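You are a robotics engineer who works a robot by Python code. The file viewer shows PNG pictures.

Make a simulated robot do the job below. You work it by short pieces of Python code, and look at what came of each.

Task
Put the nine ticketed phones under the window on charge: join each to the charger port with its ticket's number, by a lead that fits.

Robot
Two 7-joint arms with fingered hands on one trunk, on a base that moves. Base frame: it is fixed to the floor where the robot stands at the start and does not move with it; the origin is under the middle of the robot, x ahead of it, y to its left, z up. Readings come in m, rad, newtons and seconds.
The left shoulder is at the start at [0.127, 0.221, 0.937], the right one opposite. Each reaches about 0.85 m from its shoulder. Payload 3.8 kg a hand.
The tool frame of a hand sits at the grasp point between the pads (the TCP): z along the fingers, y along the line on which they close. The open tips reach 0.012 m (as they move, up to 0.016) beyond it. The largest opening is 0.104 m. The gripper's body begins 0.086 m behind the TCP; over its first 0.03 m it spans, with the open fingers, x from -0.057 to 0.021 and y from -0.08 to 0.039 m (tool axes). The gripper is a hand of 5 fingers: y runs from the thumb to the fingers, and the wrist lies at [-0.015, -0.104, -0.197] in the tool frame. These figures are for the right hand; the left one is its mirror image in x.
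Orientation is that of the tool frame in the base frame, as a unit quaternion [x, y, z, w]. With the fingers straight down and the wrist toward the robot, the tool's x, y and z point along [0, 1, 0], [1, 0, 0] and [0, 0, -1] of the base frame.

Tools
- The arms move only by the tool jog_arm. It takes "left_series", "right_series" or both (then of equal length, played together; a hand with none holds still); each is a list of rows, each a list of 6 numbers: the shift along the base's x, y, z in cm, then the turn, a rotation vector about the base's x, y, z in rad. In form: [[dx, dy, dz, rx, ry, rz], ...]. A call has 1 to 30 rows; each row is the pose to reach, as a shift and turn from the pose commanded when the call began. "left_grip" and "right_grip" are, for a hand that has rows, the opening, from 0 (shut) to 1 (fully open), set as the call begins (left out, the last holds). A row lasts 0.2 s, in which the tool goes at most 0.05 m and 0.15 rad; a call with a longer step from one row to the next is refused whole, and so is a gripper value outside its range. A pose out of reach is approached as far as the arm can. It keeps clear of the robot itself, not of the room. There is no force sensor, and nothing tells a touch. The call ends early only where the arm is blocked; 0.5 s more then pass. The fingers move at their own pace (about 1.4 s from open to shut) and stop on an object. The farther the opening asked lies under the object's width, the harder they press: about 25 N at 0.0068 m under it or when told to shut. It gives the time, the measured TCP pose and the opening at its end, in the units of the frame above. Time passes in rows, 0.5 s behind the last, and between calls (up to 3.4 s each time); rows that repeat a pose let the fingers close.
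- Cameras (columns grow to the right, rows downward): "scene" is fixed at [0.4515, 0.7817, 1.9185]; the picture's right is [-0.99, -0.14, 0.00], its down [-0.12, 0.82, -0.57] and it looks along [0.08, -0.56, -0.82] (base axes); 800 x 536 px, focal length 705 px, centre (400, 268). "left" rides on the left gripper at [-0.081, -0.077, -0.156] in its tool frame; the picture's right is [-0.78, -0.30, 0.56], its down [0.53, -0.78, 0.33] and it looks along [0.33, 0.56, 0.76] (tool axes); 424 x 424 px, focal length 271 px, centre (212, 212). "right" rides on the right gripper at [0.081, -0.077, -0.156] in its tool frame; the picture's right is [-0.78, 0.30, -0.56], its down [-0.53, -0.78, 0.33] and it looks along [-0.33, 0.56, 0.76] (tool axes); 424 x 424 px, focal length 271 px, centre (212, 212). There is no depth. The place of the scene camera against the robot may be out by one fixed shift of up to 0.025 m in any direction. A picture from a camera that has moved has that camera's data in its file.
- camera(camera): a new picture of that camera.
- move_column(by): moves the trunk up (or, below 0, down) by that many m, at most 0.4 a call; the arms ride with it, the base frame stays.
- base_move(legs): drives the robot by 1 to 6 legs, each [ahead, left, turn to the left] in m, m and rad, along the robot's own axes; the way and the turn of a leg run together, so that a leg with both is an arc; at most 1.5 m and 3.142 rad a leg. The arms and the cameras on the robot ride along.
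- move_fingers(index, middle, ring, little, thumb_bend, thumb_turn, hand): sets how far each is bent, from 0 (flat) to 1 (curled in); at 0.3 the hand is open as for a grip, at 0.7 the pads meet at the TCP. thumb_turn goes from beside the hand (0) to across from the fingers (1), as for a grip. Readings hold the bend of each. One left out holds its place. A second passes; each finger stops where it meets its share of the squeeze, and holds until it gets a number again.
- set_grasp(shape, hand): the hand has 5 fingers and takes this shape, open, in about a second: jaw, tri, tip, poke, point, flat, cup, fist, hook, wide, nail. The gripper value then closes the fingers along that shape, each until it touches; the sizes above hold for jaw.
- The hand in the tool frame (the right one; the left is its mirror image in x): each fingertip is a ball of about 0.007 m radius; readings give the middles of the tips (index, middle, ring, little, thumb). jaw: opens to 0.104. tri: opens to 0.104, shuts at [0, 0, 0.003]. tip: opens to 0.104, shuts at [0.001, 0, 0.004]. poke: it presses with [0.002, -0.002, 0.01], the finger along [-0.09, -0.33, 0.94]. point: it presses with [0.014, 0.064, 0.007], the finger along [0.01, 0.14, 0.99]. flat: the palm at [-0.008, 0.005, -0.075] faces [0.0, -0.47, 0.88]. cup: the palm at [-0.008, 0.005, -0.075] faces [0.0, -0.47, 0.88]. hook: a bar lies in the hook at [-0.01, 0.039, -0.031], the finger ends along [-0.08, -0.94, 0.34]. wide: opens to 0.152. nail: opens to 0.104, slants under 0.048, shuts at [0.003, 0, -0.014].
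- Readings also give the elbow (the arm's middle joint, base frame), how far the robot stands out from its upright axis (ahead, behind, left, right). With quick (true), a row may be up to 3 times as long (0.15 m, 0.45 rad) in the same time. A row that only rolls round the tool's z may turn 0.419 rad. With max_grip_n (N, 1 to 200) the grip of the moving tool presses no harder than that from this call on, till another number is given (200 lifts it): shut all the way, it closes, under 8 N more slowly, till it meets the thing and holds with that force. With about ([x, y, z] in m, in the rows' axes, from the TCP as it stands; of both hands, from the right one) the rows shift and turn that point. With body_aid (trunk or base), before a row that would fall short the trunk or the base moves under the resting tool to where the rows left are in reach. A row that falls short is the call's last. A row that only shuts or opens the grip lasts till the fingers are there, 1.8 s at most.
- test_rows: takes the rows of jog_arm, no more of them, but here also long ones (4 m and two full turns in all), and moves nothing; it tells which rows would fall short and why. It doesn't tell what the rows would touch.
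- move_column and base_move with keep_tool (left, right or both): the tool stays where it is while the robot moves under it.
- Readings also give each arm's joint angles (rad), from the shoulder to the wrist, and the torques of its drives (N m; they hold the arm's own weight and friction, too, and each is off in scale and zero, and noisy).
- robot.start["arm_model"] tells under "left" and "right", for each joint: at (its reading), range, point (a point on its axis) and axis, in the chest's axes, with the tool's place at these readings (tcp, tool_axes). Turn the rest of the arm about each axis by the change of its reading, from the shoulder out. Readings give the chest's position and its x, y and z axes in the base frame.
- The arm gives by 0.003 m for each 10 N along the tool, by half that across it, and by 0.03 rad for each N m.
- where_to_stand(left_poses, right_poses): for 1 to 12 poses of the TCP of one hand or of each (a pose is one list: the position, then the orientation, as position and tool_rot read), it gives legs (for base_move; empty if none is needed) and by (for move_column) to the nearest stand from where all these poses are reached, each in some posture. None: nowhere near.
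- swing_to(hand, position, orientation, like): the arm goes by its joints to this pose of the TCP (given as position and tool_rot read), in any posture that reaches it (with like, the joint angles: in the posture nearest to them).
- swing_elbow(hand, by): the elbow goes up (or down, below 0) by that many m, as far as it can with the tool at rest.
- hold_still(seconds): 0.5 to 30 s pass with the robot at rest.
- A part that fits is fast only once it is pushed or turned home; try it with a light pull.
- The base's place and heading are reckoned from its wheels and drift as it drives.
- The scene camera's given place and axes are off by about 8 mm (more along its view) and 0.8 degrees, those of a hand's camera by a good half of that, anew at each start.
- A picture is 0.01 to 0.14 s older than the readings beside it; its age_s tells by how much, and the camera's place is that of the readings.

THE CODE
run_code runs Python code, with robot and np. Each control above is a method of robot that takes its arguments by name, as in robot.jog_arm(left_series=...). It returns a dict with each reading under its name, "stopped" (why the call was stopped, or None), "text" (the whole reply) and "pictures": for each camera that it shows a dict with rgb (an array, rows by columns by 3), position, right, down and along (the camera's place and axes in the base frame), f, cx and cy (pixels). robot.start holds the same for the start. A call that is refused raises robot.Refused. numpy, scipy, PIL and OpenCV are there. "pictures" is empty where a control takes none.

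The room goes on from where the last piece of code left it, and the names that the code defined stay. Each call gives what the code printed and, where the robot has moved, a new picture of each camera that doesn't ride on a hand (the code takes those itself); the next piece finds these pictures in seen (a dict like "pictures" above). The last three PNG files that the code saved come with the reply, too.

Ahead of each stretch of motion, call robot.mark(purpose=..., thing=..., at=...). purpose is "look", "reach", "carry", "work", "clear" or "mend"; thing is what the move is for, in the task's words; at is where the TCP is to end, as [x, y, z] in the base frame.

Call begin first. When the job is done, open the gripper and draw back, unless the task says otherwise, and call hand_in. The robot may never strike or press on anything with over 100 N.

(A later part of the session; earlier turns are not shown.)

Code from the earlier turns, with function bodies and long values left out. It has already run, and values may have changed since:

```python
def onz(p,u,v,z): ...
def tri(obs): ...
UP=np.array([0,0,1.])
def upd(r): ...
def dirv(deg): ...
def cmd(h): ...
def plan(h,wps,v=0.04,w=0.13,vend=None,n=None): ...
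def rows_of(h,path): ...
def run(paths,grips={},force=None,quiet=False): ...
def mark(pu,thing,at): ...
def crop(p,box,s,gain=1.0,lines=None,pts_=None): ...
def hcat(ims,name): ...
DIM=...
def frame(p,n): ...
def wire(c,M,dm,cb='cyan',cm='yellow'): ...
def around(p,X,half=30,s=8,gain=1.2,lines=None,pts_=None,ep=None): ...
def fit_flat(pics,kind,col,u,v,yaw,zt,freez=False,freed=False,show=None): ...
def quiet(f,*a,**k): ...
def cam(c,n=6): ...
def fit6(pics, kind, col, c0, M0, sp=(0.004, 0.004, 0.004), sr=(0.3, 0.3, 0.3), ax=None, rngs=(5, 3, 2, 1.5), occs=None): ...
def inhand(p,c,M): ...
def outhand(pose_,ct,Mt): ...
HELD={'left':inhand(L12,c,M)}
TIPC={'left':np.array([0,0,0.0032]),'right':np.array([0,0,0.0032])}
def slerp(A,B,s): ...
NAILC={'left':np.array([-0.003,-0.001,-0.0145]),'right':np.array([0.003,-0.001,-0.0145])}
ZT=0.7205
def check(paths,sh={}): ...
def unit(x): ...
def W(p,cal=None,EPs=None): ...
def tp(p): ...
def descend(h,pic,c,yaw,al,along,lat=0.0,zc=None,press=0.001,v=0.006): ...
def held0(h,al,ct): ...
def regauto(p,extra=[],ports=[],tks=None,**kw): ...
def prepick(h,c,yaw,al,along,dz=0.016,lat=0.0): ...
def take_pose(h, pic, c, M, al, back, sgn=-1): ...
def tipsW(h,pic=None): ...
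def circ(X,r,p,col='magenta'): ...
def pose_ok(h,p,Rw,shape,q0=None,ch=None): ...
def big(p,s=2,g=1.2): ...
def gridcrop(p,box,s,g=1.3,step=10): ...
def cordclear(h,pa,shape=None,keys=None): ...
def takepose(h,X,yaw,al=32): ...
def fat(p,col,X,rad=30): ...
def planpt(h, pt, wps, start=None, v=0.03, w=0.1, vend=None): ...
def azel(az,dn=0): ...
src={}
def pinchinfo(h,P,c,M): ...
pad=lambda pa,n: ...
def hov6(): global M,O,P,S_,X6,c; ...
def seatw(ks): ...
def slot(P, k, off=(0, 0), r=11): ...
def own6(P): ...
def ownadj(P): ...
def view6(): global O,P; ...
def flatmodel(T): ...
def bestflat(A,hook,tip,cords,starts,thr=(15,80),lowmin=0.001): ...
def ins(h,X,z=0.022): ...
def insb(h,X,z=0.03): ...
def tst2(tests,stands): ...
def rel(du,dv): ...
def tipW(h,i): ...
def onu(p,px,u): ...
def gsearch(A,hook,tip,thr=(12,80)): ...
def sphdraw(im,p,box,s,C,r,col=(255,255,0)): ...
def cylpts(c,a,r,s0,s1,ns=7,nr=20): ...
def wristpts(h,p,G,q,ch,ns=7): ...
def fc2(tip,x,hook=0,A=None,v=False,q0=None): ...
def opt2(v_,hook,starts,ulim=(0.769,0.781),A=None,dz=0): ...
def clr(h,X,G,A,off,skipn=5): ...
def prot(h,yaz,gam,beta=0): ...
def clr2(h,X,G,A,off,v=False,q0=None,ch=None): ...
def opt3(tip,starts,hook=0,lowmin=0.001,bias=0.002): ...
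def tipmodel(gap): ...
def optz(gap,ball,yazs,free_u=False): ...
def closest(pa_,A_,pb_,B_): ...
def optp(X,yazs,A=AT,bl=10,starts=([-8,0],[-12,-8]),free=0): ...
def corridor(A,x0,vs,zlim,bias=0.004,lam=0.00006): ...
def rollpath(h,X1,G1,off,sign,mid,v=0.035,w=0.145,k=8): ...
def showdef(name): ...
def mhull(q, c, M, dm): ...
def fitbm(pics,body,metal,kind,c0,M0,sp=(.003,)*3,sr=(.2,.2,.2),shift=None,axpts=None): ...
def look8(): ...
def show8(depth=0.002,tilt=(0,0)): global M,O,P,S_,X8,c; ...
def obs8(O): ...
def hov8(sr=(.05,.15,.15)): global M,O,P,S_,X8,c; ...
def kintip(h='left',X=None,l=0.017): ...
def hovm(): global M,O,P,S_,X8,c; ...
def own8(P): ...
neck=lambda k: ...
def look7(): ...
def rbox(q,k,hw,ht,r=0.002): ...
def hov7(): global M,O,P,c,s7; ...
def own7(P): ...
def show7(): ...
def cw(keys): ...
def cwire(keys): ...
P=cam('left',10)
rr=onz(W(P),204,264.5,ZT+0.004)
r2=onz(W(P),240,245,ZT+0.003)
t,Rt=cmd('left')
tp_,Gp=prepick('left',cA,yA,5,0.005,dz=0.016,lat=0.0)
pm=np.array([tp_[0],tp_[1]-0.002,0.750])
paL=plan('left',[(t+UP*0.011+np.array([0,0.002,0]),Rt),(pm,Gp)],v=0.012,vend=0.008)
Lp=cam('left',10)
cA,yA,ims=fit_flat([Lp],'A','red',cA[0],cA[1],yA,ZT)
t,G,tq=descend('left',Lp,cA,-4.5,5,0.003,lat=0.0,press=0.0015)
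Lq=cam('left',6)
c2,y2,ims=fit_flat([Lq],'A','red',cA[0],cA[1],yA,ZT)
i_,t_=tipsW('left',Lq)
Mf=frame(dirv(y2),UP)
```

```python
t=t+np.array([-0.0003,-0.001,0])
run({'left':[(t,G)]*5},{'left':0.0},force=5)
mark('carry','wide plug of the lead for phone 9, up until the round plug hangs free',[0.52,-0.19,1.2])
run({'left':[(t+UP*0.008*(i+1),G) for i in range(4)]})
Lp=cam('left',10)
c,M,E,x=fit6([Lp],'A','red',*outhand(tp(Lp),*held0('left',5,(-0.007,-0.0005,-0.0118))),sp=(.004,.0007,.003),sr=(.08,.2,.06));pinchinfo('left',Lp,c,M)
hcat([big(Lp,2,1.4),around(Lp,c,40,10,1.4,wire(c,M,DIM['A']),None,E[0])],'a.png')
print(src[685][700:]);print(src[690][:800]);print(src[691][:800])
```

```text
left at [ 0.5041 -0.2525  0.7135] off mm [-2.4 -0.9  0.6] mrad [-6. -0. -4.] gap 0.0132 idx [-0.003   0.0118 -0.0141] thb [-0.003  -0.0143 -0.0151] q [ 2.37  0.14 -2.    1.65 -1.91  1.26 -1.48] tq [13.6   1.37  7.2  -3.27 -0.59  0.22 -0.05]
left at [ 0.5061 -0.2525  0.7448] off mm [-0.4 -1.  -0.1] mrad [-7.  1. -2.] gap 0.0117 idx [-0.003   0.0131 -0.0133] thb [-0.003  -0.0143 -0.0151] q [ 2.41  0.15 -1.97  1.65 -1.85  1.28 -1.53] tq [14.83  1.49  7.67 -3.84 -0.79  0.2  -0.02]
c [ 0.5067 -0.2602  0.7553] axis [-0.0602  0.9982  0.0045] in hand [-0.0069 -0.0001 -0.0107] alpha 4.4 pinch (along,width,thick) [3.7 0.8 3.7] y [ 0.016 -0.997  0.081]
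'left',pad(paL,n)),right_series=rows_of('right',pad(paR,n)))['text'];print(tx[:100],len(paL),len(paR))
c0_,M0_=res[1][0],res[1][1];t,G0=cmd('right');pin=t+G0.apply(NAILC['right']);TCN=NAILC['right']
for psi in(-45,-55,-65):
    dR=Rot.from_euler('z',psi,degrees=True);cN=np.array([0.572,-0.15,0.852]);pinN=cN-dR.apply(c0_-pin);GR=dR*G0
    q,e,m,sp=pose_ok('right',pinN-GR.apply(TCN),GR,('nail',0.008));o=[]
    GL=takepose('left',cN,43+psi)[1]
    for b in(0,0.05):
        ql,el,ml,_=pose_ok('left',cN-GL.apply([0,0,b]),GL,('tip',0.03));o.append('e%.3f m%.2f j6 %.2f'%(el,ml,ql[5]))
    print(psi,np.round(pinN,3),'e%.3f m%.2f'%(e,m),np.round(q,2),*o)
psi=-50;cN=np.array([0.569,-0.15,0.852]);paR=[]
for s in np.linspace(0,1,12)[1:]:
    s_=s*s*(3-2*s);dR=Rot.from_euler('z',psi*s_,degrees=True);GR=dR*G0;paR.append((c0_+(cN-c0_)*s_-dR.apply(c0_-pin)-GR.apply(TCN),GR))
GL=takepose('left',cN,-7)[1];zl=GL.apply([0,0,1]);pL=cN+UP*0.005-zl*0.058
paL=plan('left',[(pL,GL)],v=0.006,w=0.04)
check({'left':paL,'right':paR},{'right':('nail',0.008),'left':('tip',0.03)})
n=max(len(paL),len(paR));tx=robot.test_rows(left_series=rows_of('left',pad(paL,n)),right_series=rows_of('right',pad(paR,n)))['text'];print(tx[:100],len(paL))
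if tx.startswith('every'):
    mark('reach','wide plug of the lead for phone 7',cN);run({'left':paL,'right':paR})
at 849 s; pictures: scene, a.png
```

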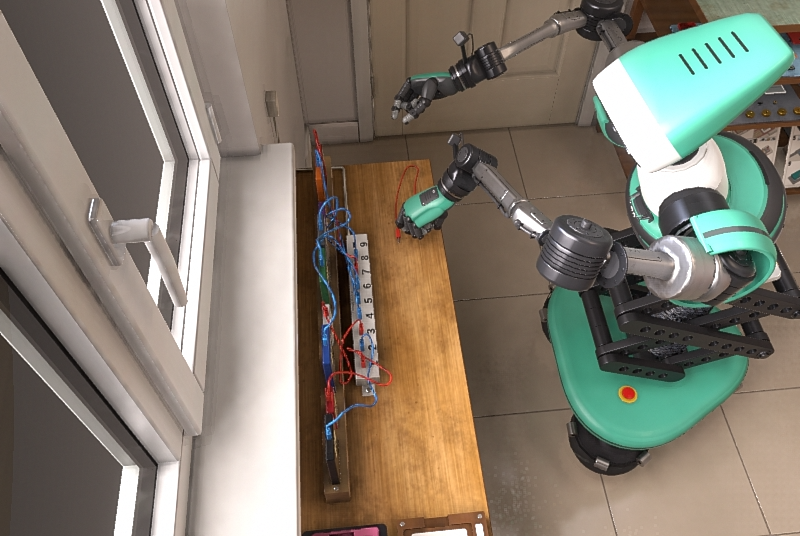

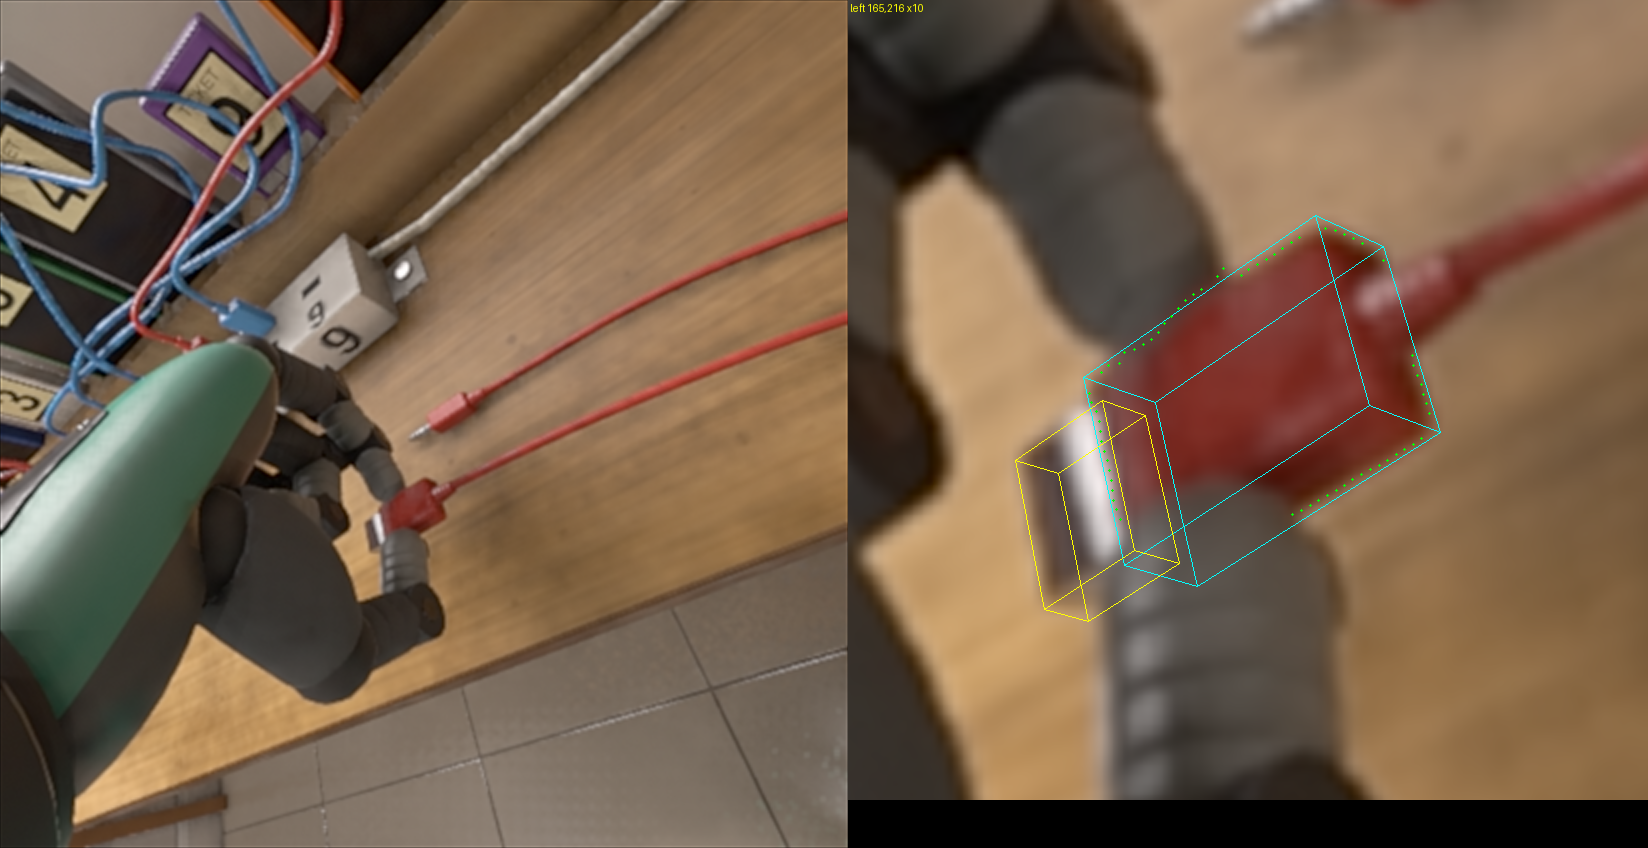

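```python
HELD['left']=inhand(Lp,c,M);t,Rt=cmd('left')
pH,GH=takepose('left',(0.52,-0.185,1.205),-25,22);pH=pH-GH.apply(NAILC['left'])
paL=plan('left',[((0.512,-0.245,0.86),slerp(Rt,GH,0.25)),((0.518,-0.225,1.04),slerp(Rt,GH,0.8)),(pH,GH)],v=0.028,vend=0.008)
cN=np.array([0.565,-0.21,0.853]);GT=takepose('right',cN,42,32)[1];zr=GT.apply([0,0,1]);pR=cN+UP*0.005-zr*0.085
pr0,Gr0=cmd('right')
paR=[(pr0,Gr0)]*11+plan('right',[(np.array([0.505,-0.38,0.885]),slerp(Gr0,GT,0.6)),(pR,GT)],v=0.024,vend=0.01)
check({'left':paL,'right':paR},{'left':('nail',0.013),'right':('tip',0.024)});cordclear('left',paL,('nail',0.013));cordclear('right',paR,('tip',0.024))
n=max(len(paL),len(paR));tx=robot.test_rows(left_series=rows_of('left',pad(paL,n)),right_series=rows_of('right',pad(paR,n)))['text'];print(tx[:100],len(paL),len(paR))
for yaw in(20,42,65,85):
    G_=takepose('right',cN,yaw,32)[1];o=[]
    for b in(0,0.05):
        q,e,m,_=pose_ok('right',cN-G_.apply([0,0,b]),G_,('tip',0.024));o.append('e%.3f m%.2f'%(e,m))
    print(yaw,o)
```

```text
left n 23 err 0.0000 margin 0.24 |j6| 1.33 body ((0.0516, 6, 'table'), 0) fingers ((0.0443, 3, 'table'), 0) q [ 2.72  0.33 -1.41  1.55 -2.17  1.75 -0.56]
right n 23 err 0.0000 margin 0.10 |j6| 0.68 body ((0.1094, 8, 'table'), 0) fingers ((0.1275, 0, 'table'), 0) q [ 2.08  0.84 -1.44  2.29 -2.53  1.51 -0.51]
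between (0.1121, 0)
cords left (0.0888, 2, 2, [0.645, -0.224, 0.853])
cords right (0.1266, 22, 0, [0.645, -0.224, 0.853])
every row is in reach
left fingertips at the last pose, as now bent (base frame): [[0.554, -0.046, 1 20 23
20 ['e0.000 m0.37', 'e0.000 m0.29']
42 ['e0.000 m0.29', 'e0.000 m0.32']
65 ['e0.000 m0.34', 'e0.000 m0.39']
85 ['e0.000 m0.65', 'e0.000 m0.63']
at 849 s; pictures: scene
```

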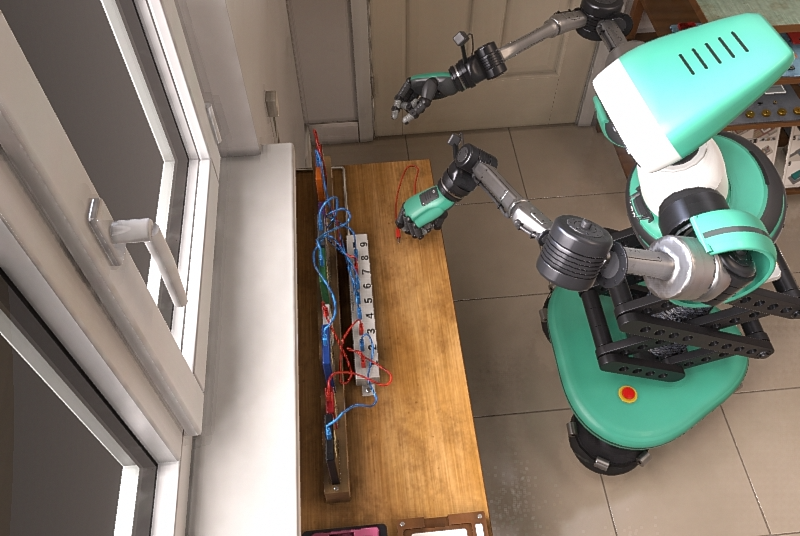

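```python
run({'left':paL,'right':paR},{'left':0,'right':0.23},force=8)
PL=cam('left',10);PR=cam('right',10);PS=cam('scene',10)
hcat([big(PL,2,1.4),big(PR,2,1.4)],'a.png')
```

```text
left at [ 0.5315 -0.1888  1.1975] off mm [-0.1  0.5  0.7] mrad [-1. -2.  2.] gap 0.0112 idx [-0.003   0.0131 -0.0133] thb [-0.0017 -0.0151 -0.0149] q [ 2.78  0.34 -1.48  1.55 -2.11  1.71 -0.53] tq [11.75  1.29  6.3  -4.53 -1.29 -0.36  0.  ]
right at [ 0.511  -0.255   0.9034] off mm [-0.4  3.2  0.4] mrad [4. 4. 4.] gap 0.0226 idx [0.0001 0.0188 0.0046] thb [ 0.0002 -0.0203  0.0039] q [ 2.58  0.79 -1.91  2.28 -2.38  1.31 -0.27] tq [10.4  -1.99  6.97 -1.87 -0.93  0.09 -0.08]
at 854 s; pictures: scene, a.png
```

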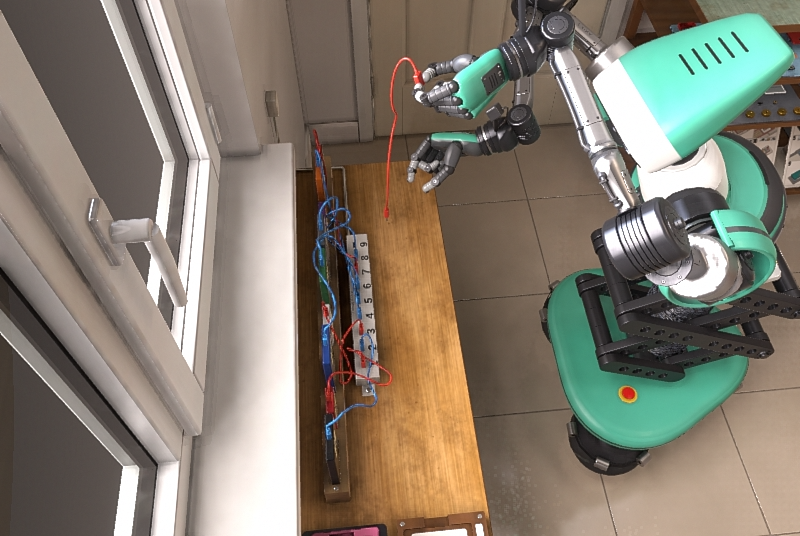

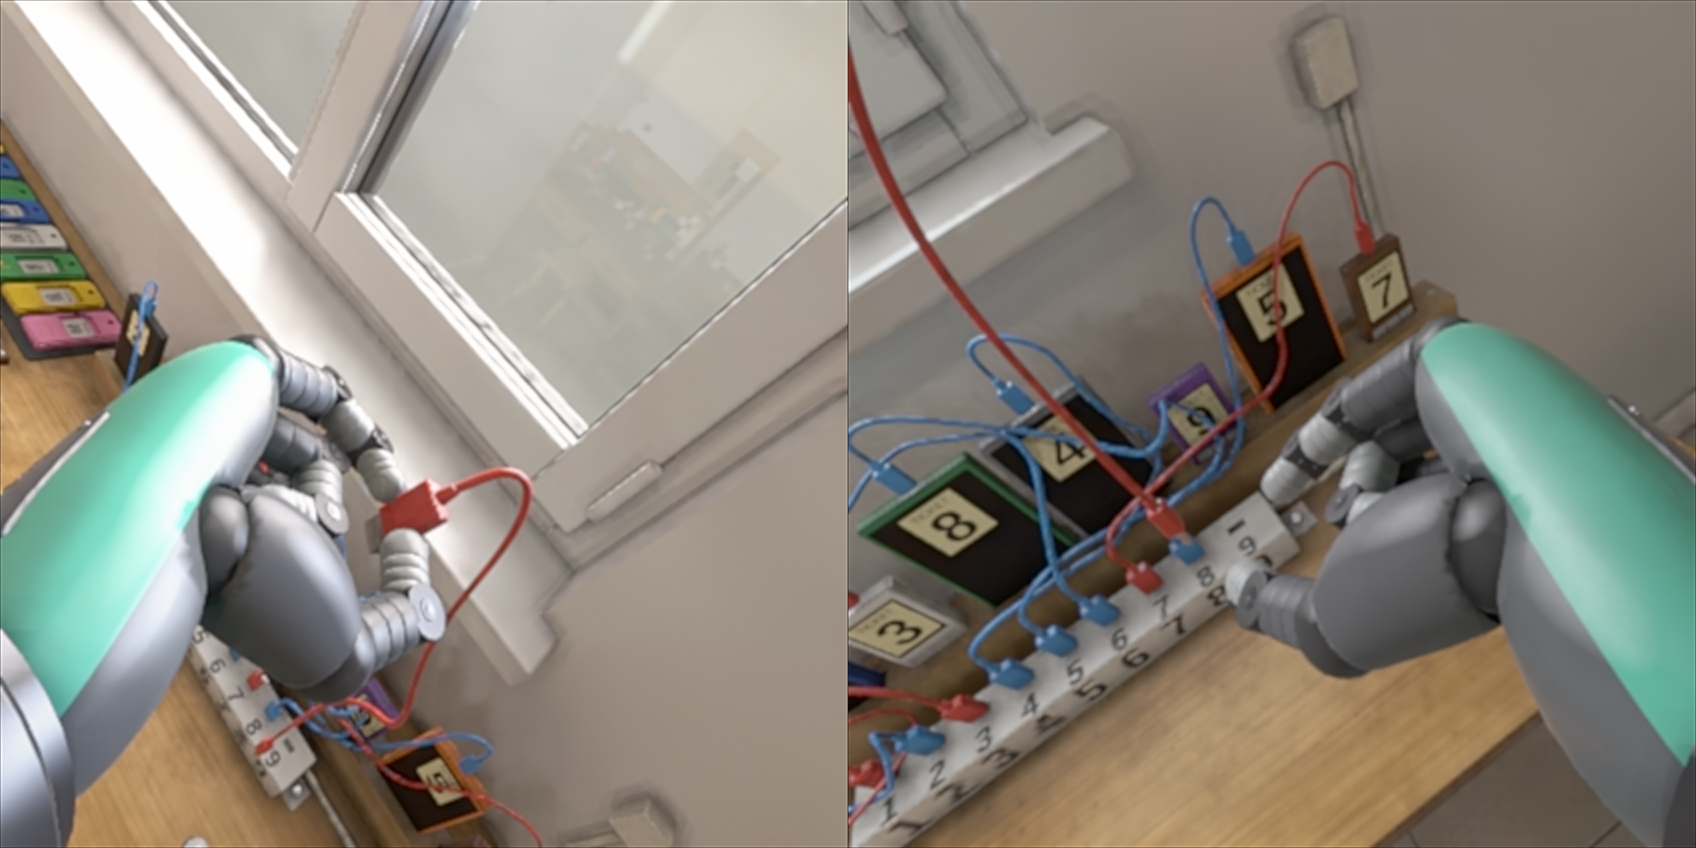

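```python
PL=cam('left',12);PR=cam('right',14);PS=cam('scene',14)
regauto(PR,ports=[9],tks=[8,5,7,3,4])
u,v=fat(PS,'red',np.array([0.57,-0.20,0.86]),10);print(u,v)
hcat([gridcrop(PR,(130,230,200,300),10,1.4,5),gridcrop(PS,(374,198,402,228),22,1.3,5)],'b.png')
hcat([gridcrop(PL,(115,345,165,390),14,1.4,5)],'a.png')
```

```text
tickets [8, 5, 7, 3]
reg right [ 0.3 -0.2  0.6  0.1  0.3 -0.1] res px [ 0.6 -0.1  0.5  0.  -0.1 -0.1 -0.2  0.2 -0.3 -0. ]
386.1878640188555 212.87378671579063
at 855 s; pictures: b.png, a.png
```

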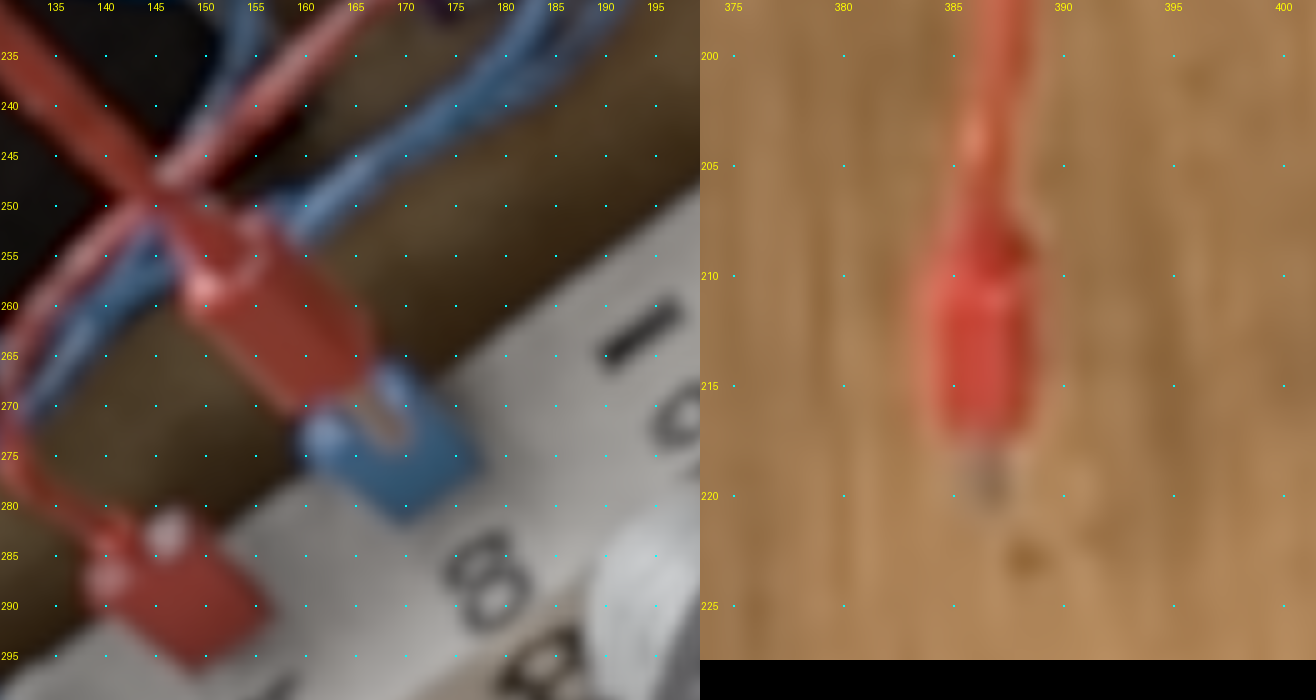

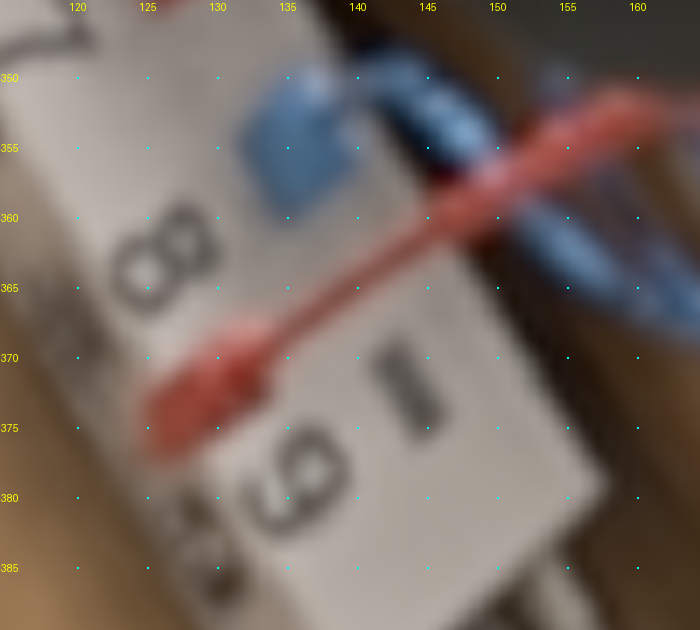

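```python
X0,r_=tri([(W(PR),157.3,261),(W(PS),386.3,213),(W(PL),129,372.7)]);print(X0,r_)
res=[]
for n_ in([-1,0,0],[-1,-0.4,0],[-1,0.4,0],[-1,-1,0]):
    c,M,E,x=fit6([PR,PS],'B','red',X0,frame([0.0,0.05,-1],n_),sp=(.003,)*3,sr=(.4,.2,.2),rngs=(4,3,2,1.5));print(np.round(c,4),np.round(M[:,0],3),'yaw %.1f'%np.degrees(np.arctan2(-M[1,2],-M[0,2])),[len(e) for e in E]);res.append((c,M,E))
c,M,E=res[1]
hcat([around(PR,c,22,14,1.4,wire(c,M,DIM['B']),None,E[0]),around(PS,c,12,22,1.3,wire(c,M,DIM['B']),None,E[1]),around(PL,c,12,22,1.3,wire(c,M,DIM['B']))],'a.png')
```

```text
[ 0.579  -0.2144  0.866 ] [array([0.2, 0. ]), array([-0.2, -0.2]), array([-0.3, -0.1])]
[ 0.5793 -0.2143  0.8656] [-0.135 -0.186 -0.973] yaw -18.1 [29, 14]
[ 0.5789 -0.2142  0.8661] [-0.06   0.125 -0.99 ] yaw 47.1 [23, 18]
[ 0.5792 -0.2142  0.8657] [-0.121 -0.164 -0.979] yaw -24.9 [31, 14]
[ 0.5789 -0.2142  0.8657] [-0.075  0.117 -0.99 ] yaw 52.9 [28, 18]
at 855 s; pictures: a.png
```

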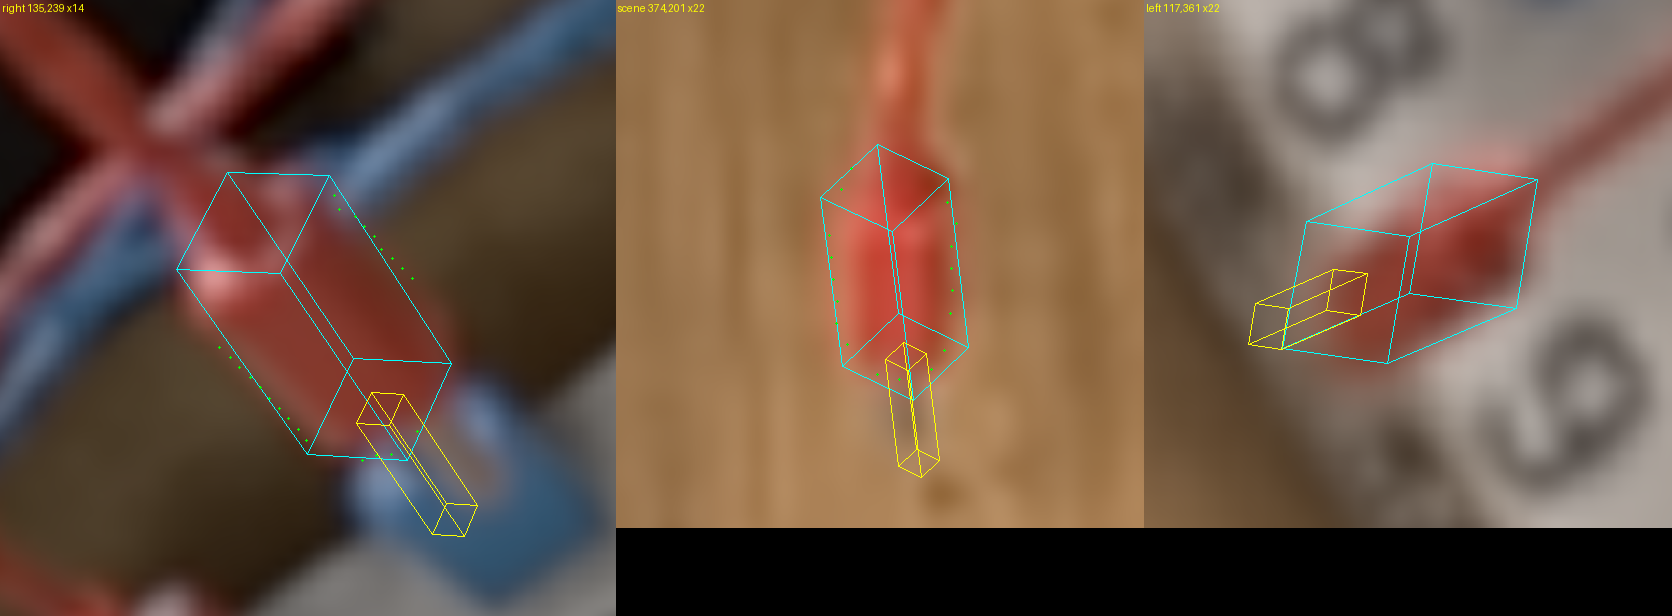

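```python
Xt,r1=tri([(W(PR),169,273),(W(PS),386.6,220.0)]);Xk,r2=tri([(W(PR),146,248.5),(W(PS),386.3,206.0),(W(PL),134.5,368.7)]);ax=unit(Xt-Xk);print(Xt,Xk,ax,r1,r2,np.linalg.norm(Xt-Xk))
c=np.array([0.579,-0.2143,0.8658]);M=frame(ax,-azel(50))
pt,Gt=take_pose('right',PR,c,M,31,0.0045,sgn=1);zr=Gt.apply([0,0,1])
paR=plan('right',[(pt-zr*0.04,Gt),(pt-zr*0.018,Gt),(pt,Gt)],v=0.014,w=0.12,vend=0.006);check({'right':paR},{'right':('tip',0.024),'left':('nail',0.013)})
tx=robot.test_rows(right_series=rows_of('right',paR))['text'];print(tx[:60])
if tx.startswith('every') and ax[2]<-0.93:
    mark('reach','round plug of the lead for phone 9',pt)
    run({'right':paR})
    P=cam('right',12);S_=cam('scene',12);quiet(regauto,P,ports=[],tks=[8,4,5,7,3])
    c,M,E,x=fit6([P,S_],'B','red',c,M,sp=(.002,)*3,sr=(.2,.1,.1),rngs=(4,3,2,1.5));pinchinfo('right',P,c,M);i_,t_=tipsW('right',P)
    hcat([around(P,c,30,10,1.4,wire(c,M,DIM['B']),None,E[0]),around(P,c,30,10,1.4),around(S_,c,20,15,1.3,wire(c,M,DIM['B'])+circ(i_,.007,S_)+circ(t_,.007,S_),None,E[1])],'a.png')
```

```text
[ 0.5784 -0.2144  0.8436] [ 0.5794 -0.2149  0.8869] [-0.0244  0.0103 -0.9996] [array([ 0. , -0.3]), array([0.1, 0.1])] [array([-0.1,  0. ]), array([-0.6, -0.3]), array([-0.9,  0.3])] 0.043327823712171094
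right n 8 err 0.0000 margin 0.24 |j6| 1.15 body ((0.1146, 7, 'charger'), 7) fingers ((0.1001, 0, 'ph4'), 7) q [ 2.16  0.73 -1.65  2.03 -2.55  1.16 -0.51]
between (0.129, 5)
every row is in reach
right fingertips at the last pose, as 
right at [ 0.5781 -0.2184  0.8729] off mm [ 1.5  0.9 -0. ] mrad [ 1. -1.  2.] gap 0.0226 idx [0.0001 0.0188 0.0046] thb [ 0.0002 -0.0203  0.0039] q [ 2.43  0.68 -1.93  2.02 -2.49  1.05 -0.33] tq [12.48 -1.61  7.99 -0.94 -0.77  0.11 -0.02]
c [ 0.5752 -0.2124  0.8653] axis [-0.0204 -0.0614 -0.9979] in hand [-0.0049 -0.0059  0.0042] alpha 27.7 pinch (along,width,thick) [-4.2  5.  -2.9] y [ 0.044  0.994 -0.102]
at 857 s; pictures: scene, a.png
```

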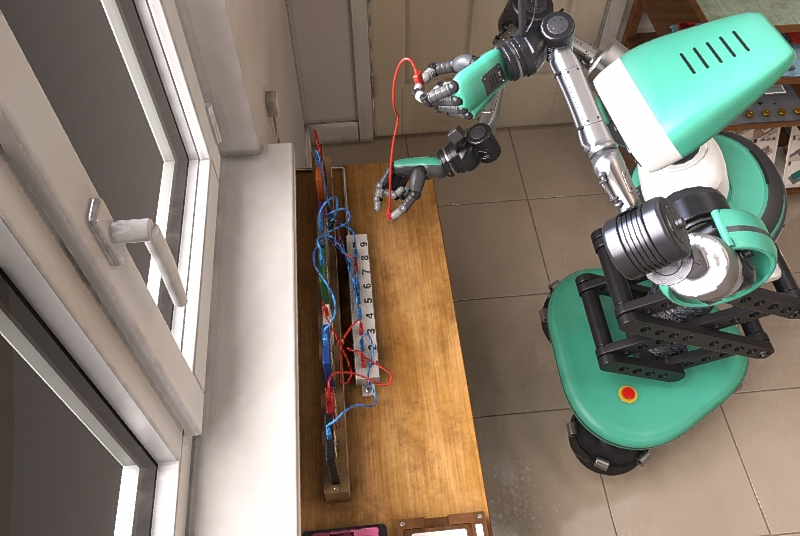

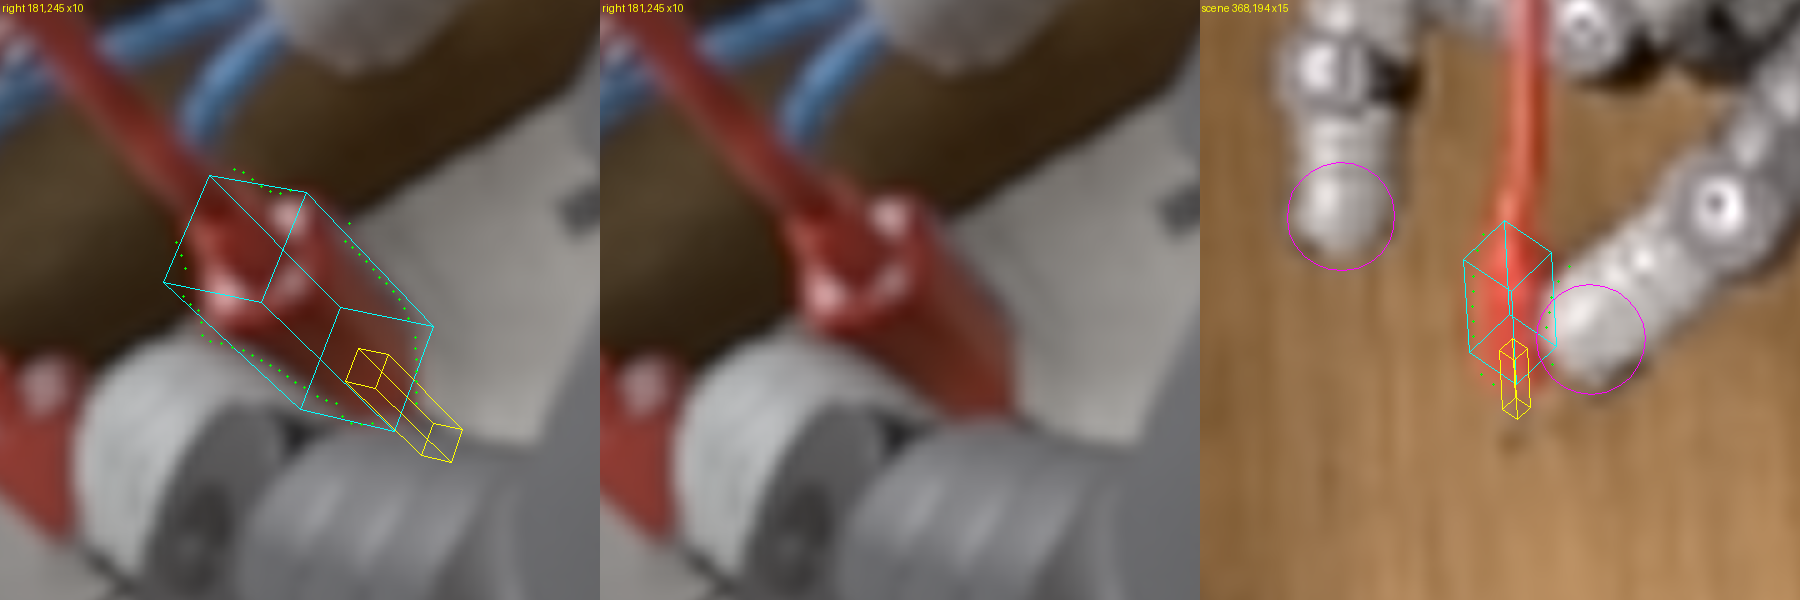

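```python
P=cam('right',12);S_=cam('scene',12);quiet(regauto,P,ports=[],tks=[8,4,5,7,3])
c,M,E,x=fit6([P,S_],'B','red',c,frame([-0.02,0,-1],-azel(50)),sp=(.003,)*3,sr=(.2,.05,.05),rngs=(4,3,2,1.5));pinchinfo('right',P,c,M);i_,t_=tipsW('right',P)
hcat([around(P,c,30,10,1.4,wire(c,M,DIM['B']),None,E[0]),around(P,c,30,10,1.4),around(S_,c,20,15,1.3,wire(c,M,DIM['B'])+circ(i_,.007,S_)+circ(t_,.007,S_),None,E[1])],'a.png')
```

```text
c [ 0.575  -0.2123  0.8652] axis [-0.0144 -0.0367 -0.9992] in hand [-0.0051 -0.006   0.0042] alpha 29.1 pinch (along,width,thick) [-4.4  5.5 -2.4] y [0.033 0.999 0.024]
at 857 s; pictures: a.png
```

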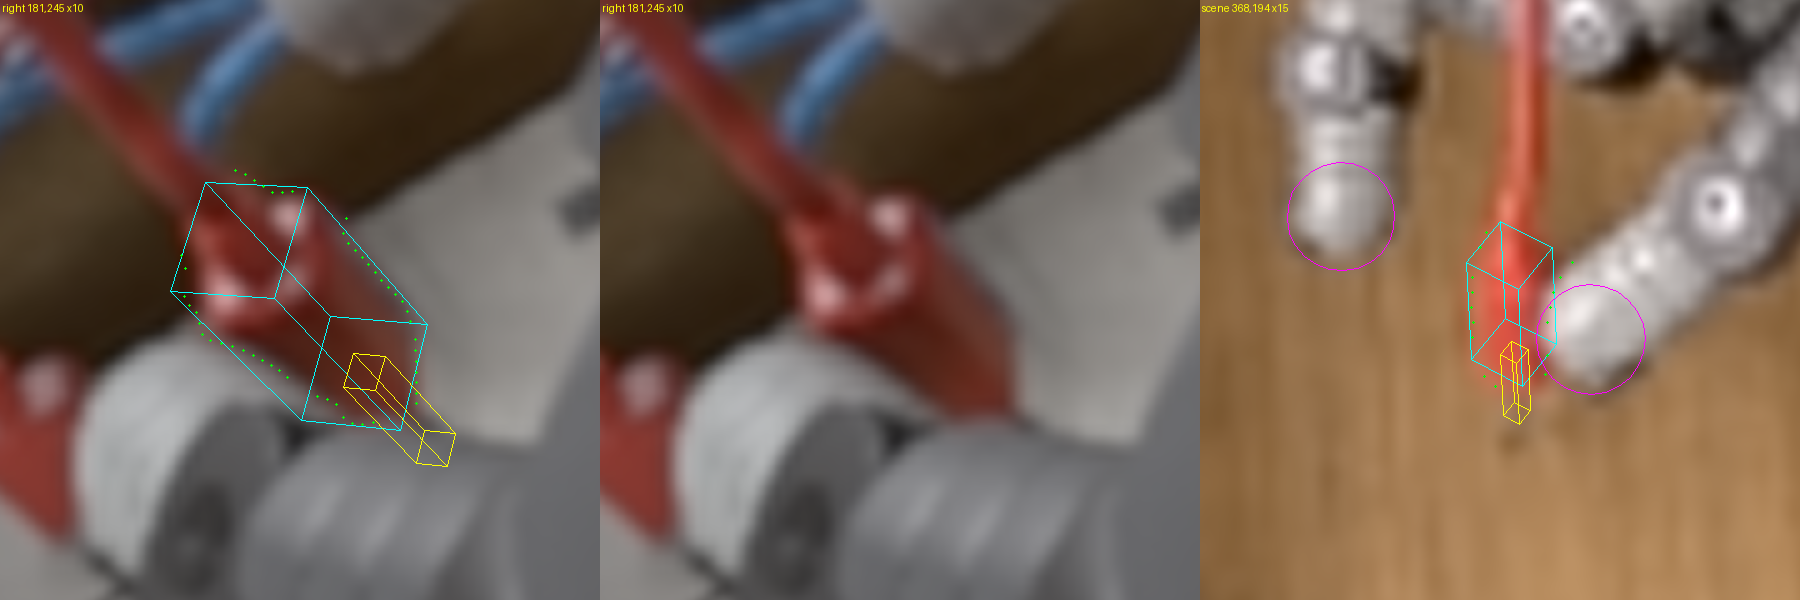

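```python
t,Rt=cmd('right');t2=t-M[:,1]*0.0055+M[:,2]*0.002+M[:,0]*0.0
run({'right':plan('right',[(t2,Rt)],v=0.004)})
P=cam('right',12);S_=cam('scene',12);quiet(regauto,P,ports=[],tks=[8,4,5,7,3])
c,M,E,x=fit6([P,S_],'B','red',c,M,sp=(.003,)*3,sr=(.2,.05,.05),rngs=(4,3,2,1.5));pinchinfo('right',P,c,M);i_,t_=tipsW('right',P)
ims=[around(P,c,30,8,1.4,wire(c,M,DIM['B']),None,E[0]),around(S_,c,20,12,1.3,wire(c,M,DIM['B'])+circ(i_,.007,S_)+circ(t_,.007,S_),None,E[1])]
d_=M.T@((i_+t_)/2-c);print(d_)
if abs(d_[2])<0.002 and abs(d_[1])<0.004:
    run({'right':[(t2,Rt)]*3},{'right':0},force=9)
    P=cam('right',12);S_=cam('scene',12);quiet(regauto,P,ports=[],tks=[8,4,5,7,3])
    c,M,E,x=fit6([P],'B','red',*outhand(tp(P),*held0('right',30,(0.0046,-0.0005,0.0062))),sp=(.002,.0007,.001),sr=(.15,.15,.1),rngs=(4,3,2,1.5));pinchinfo('right',P,c,M);i_,t_=tipsW('right',P)
    ims+=[around(P,c,30,8,1.4,wire(c,M,DIM['B']),None,E[0]),around(S_,c,20,12,1.3,wire(c,M,DIM['B'])+circ(i_,.007,S_)+circ(t_,.007,S_))]
hcat(ims,'a.png')
```

```text
right at [ 0.5724 -0.2154  0.8731] off mm [1.4 2.  0.1] mrad [ 1. -1.  2.] gap 0.0226 idx [0.0001 0.0188 0.0046] thb [ 0.0002 -0.0203  0.0039] q [ 2.43  0.68 -1.93  2.04 -2.49  1.07 -0.32] tq [12.37 -2.02  7.74 -0.82 -0.84  0.18  0.02]
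c [ 0.5747 -0.2116  0.8634] axis [-0.0491 -0.0055 -0.9988] in hand [-0.0055 -0.0002  0.0067] alpha 29.2 pinch (along,width,thick) [-6.1 -0.4 -0.8] y [-0.014  0.942  0.336]
[-0.0061 -0.0004 -0.0008]
right at [ 0.5707 -0.2138  0.8726] off mm [-0.4  3.7 -0.4] mrad [3. 2. 2.] gap 0.0032 idx [0.001  0.0057 0.0044] thb [-0.0001 -0.0132  0.003 ] q [ 2.43  0.68 -1.93  2.04 -2.49  1.07 -0.32] tq [12.51 -1.91  7.88 -1.2  -0.76  0.1  -0.03]
c [ 0.5737 -0.2089  0.8623] axis [ 0.0775 -0.0104 -0.9969] in hand [-0.0052 -0.002   0.0088] alpha 33.5 pinch (along,width,thick) [-7.7 -1.   1.2] y [ 0.087  0.99  -0.115]
at 860 s; pictures: scene, a.png
```

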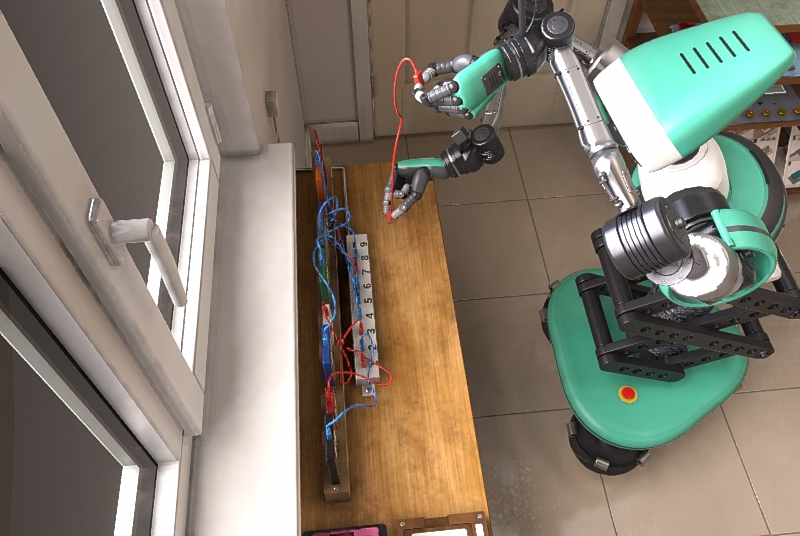

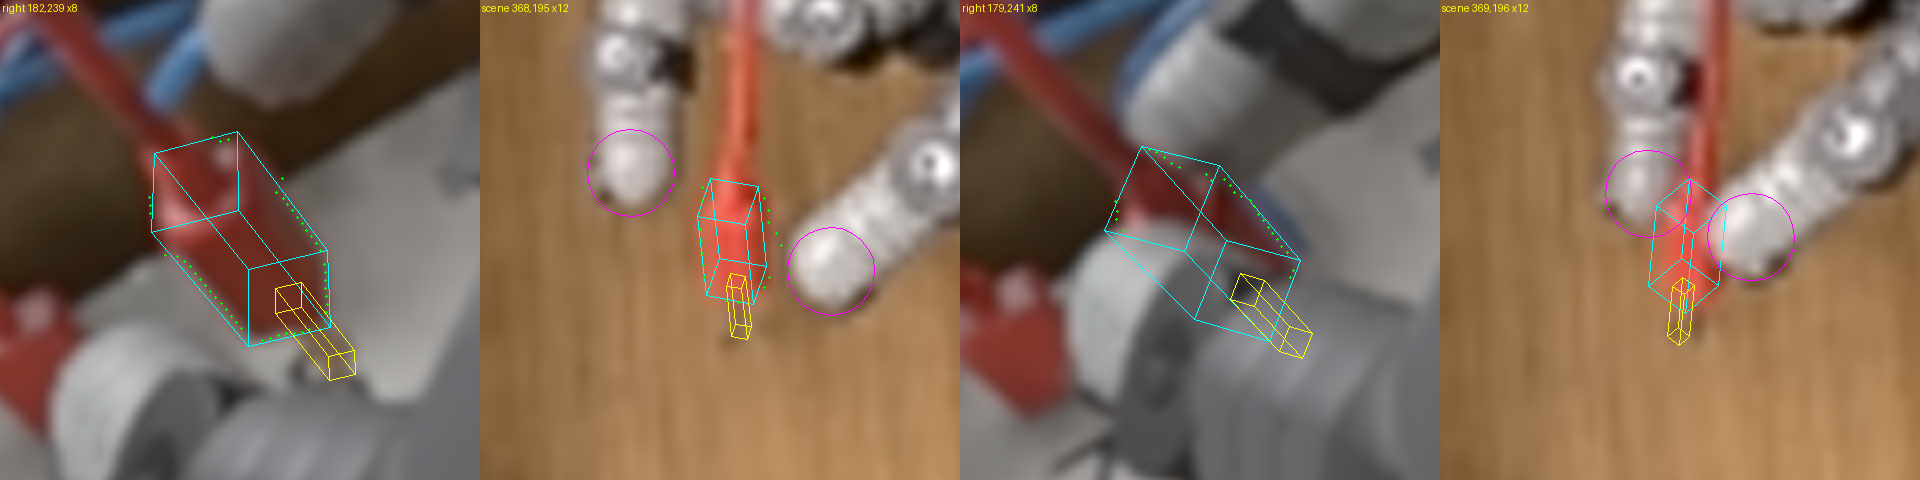

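```python
HELD['right']=held0('right',32,(0.0055,-0.0015,0.0075))
pL0,GL0=cmd('left');pR0,GR0=cmd('right');TCL=NAILC['left']
pR1,GR1=takepose('right',(0.543,-0.22,1.195),68,39)
paR=plan('right',[(np.array([0.545,-0.265,0.96]),slerp(GR0,GR1,0.5)),(np.array([0.54,-0.27,1.10]),GR1),(pR1,GR1)],v=0.024,vend=0.006)
GL1=takepose('left',(0,0,0),-30,24)[1]
paL=planpt('left',TCL,[((0.53,-0.13,1.17),slerp(GL0,GL1,0.6)),((0.54,-0.105,1.045),GL1),((0.555,-0.135,0.925),GL1),((0.56,-0.155,0.884),GL1)],v=0.02,w=0.06,vend=0.006)
check({'left':paL,'right':paR},{'right':('tip',0.008),'left':('nail',0.013)});cordclear('left',paL,('nail',0.013));cordclear('left',paL[-1:],('tip',0.104))
n=max(len(paL),len(paR));print(robot.test_rows(left_series=rows_of('left',pad(paL,n)),right_series=rows_of('right',pad(paR,n)))['text'][:60],len(paL),len(paR),[(float(round(np.linalg.norm(a[0]-b[0]),2)),float(round(a[0][2],2)),float(round(b[0][2],2))) for a,b in zip(pad(paL,n),pad(paR,n))])
```

```text
left n 21 err 0.0000 margin 0.22 |j6| 1.53 body ((0.1204, 8, 'table'), 20) fingers ((0.1202, 1, 'ph8'), 20) q [ 2.29  0.59 -1.84  2.06 -2.64  1.53 -0.06]
right n 21 err 0.0000 margin 0.39 |j6| 1.04 body ((0.1266, 7, 'charger'), 0) fingers ((0.1153, 0, 'ph4'), 0) q [ 2.49  0.47 -1.09  1.35 -1.8   1.44 -1.51]
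between (0.1137, 8)
cords left (0.0913, 20, 1, [0.656, -0.136, 0.833])
cords left (0.062, 0, 0, [0.656, -0.136, 0.833])
every row is in reach
left fingertips at the last pose, as n 21 17 [(0.32, 1.19, 0.88), (0.3, 1.19, 0.9), (0.28, 1.18, 0.92), (0.25, 1.16, 0.94), (0.23, 1.14, 0.96), (0.2, 1.12, 0.99), (0.18, 1.11, 1.01), (0.16, 1.09, 1.04), (0.16, 1.07, 1.06), (0.16, 1.05, 1.08), (0.18, 1.03, 1.11), (0.19, 1.01, 1.13), (0.21, 0.99, 1.15), (0.23, 0.97, 1.17), (0.25, 0.95, 1.18), (0.27, 0.94, 1.19), (0.29, 0.92, 1.2), (0.3, 0.9, 1.2), (0.32, 0.89, 1.2), (0.32, 0.88, 1.2), (0.33, 0.88, 1.2)]
at 860 s; pictures: scene
```

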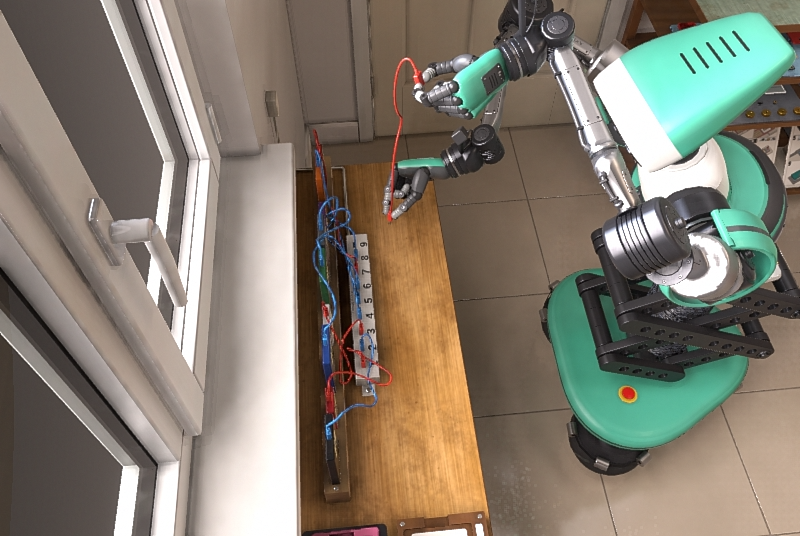

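```python
mark('carry','wide plug of the lead for phone 9, down to hang from the right hand',paL[-1][0]);run({'left':paL,'right':paR})
PL=cam('left',8);PR=cam('right',8);PS=cam('scene',8)
hcat([big(PL,2,1.4).resize((640,640)),big(PR,2,1.4).resize((640,640)),crop(PS,(340,40,490,290),3,1.3)],'a.png')
```

```text
left at [ 0.5703 -0.1605  0.8761] off mm [-0.6 -0.3  0.7] mrad [-4. -3.  2.] gap 0.0104 idx [-0.0041  0.0115 -0.0135] thb [-0.0039 -0.0152 -0.0147] q [ 2.28  0.59 -1.8   2.07 -2.65  1.55 -0.08] tq [13.26 -0.12  8.65 -2.06 -1.18  0.28 -0.07]
right at [ 0.5454 -0.2199  1.1946] off mm [ 2.4  0.1 -0.4] mrad [-2. -0.  3.] gap 0.003 idx [0.001  0.0057 0.0044] thb [ 0.0003 -0.0117  0.0031] q [ 2.71  0.52 -1.41  1.33 -1.56  1.27 -1.5 ] tq [12.25 -2.26  6.19 -1.88 -0.34 -0.73  0.02]
at 864 s; pictures: scene, a.png
```

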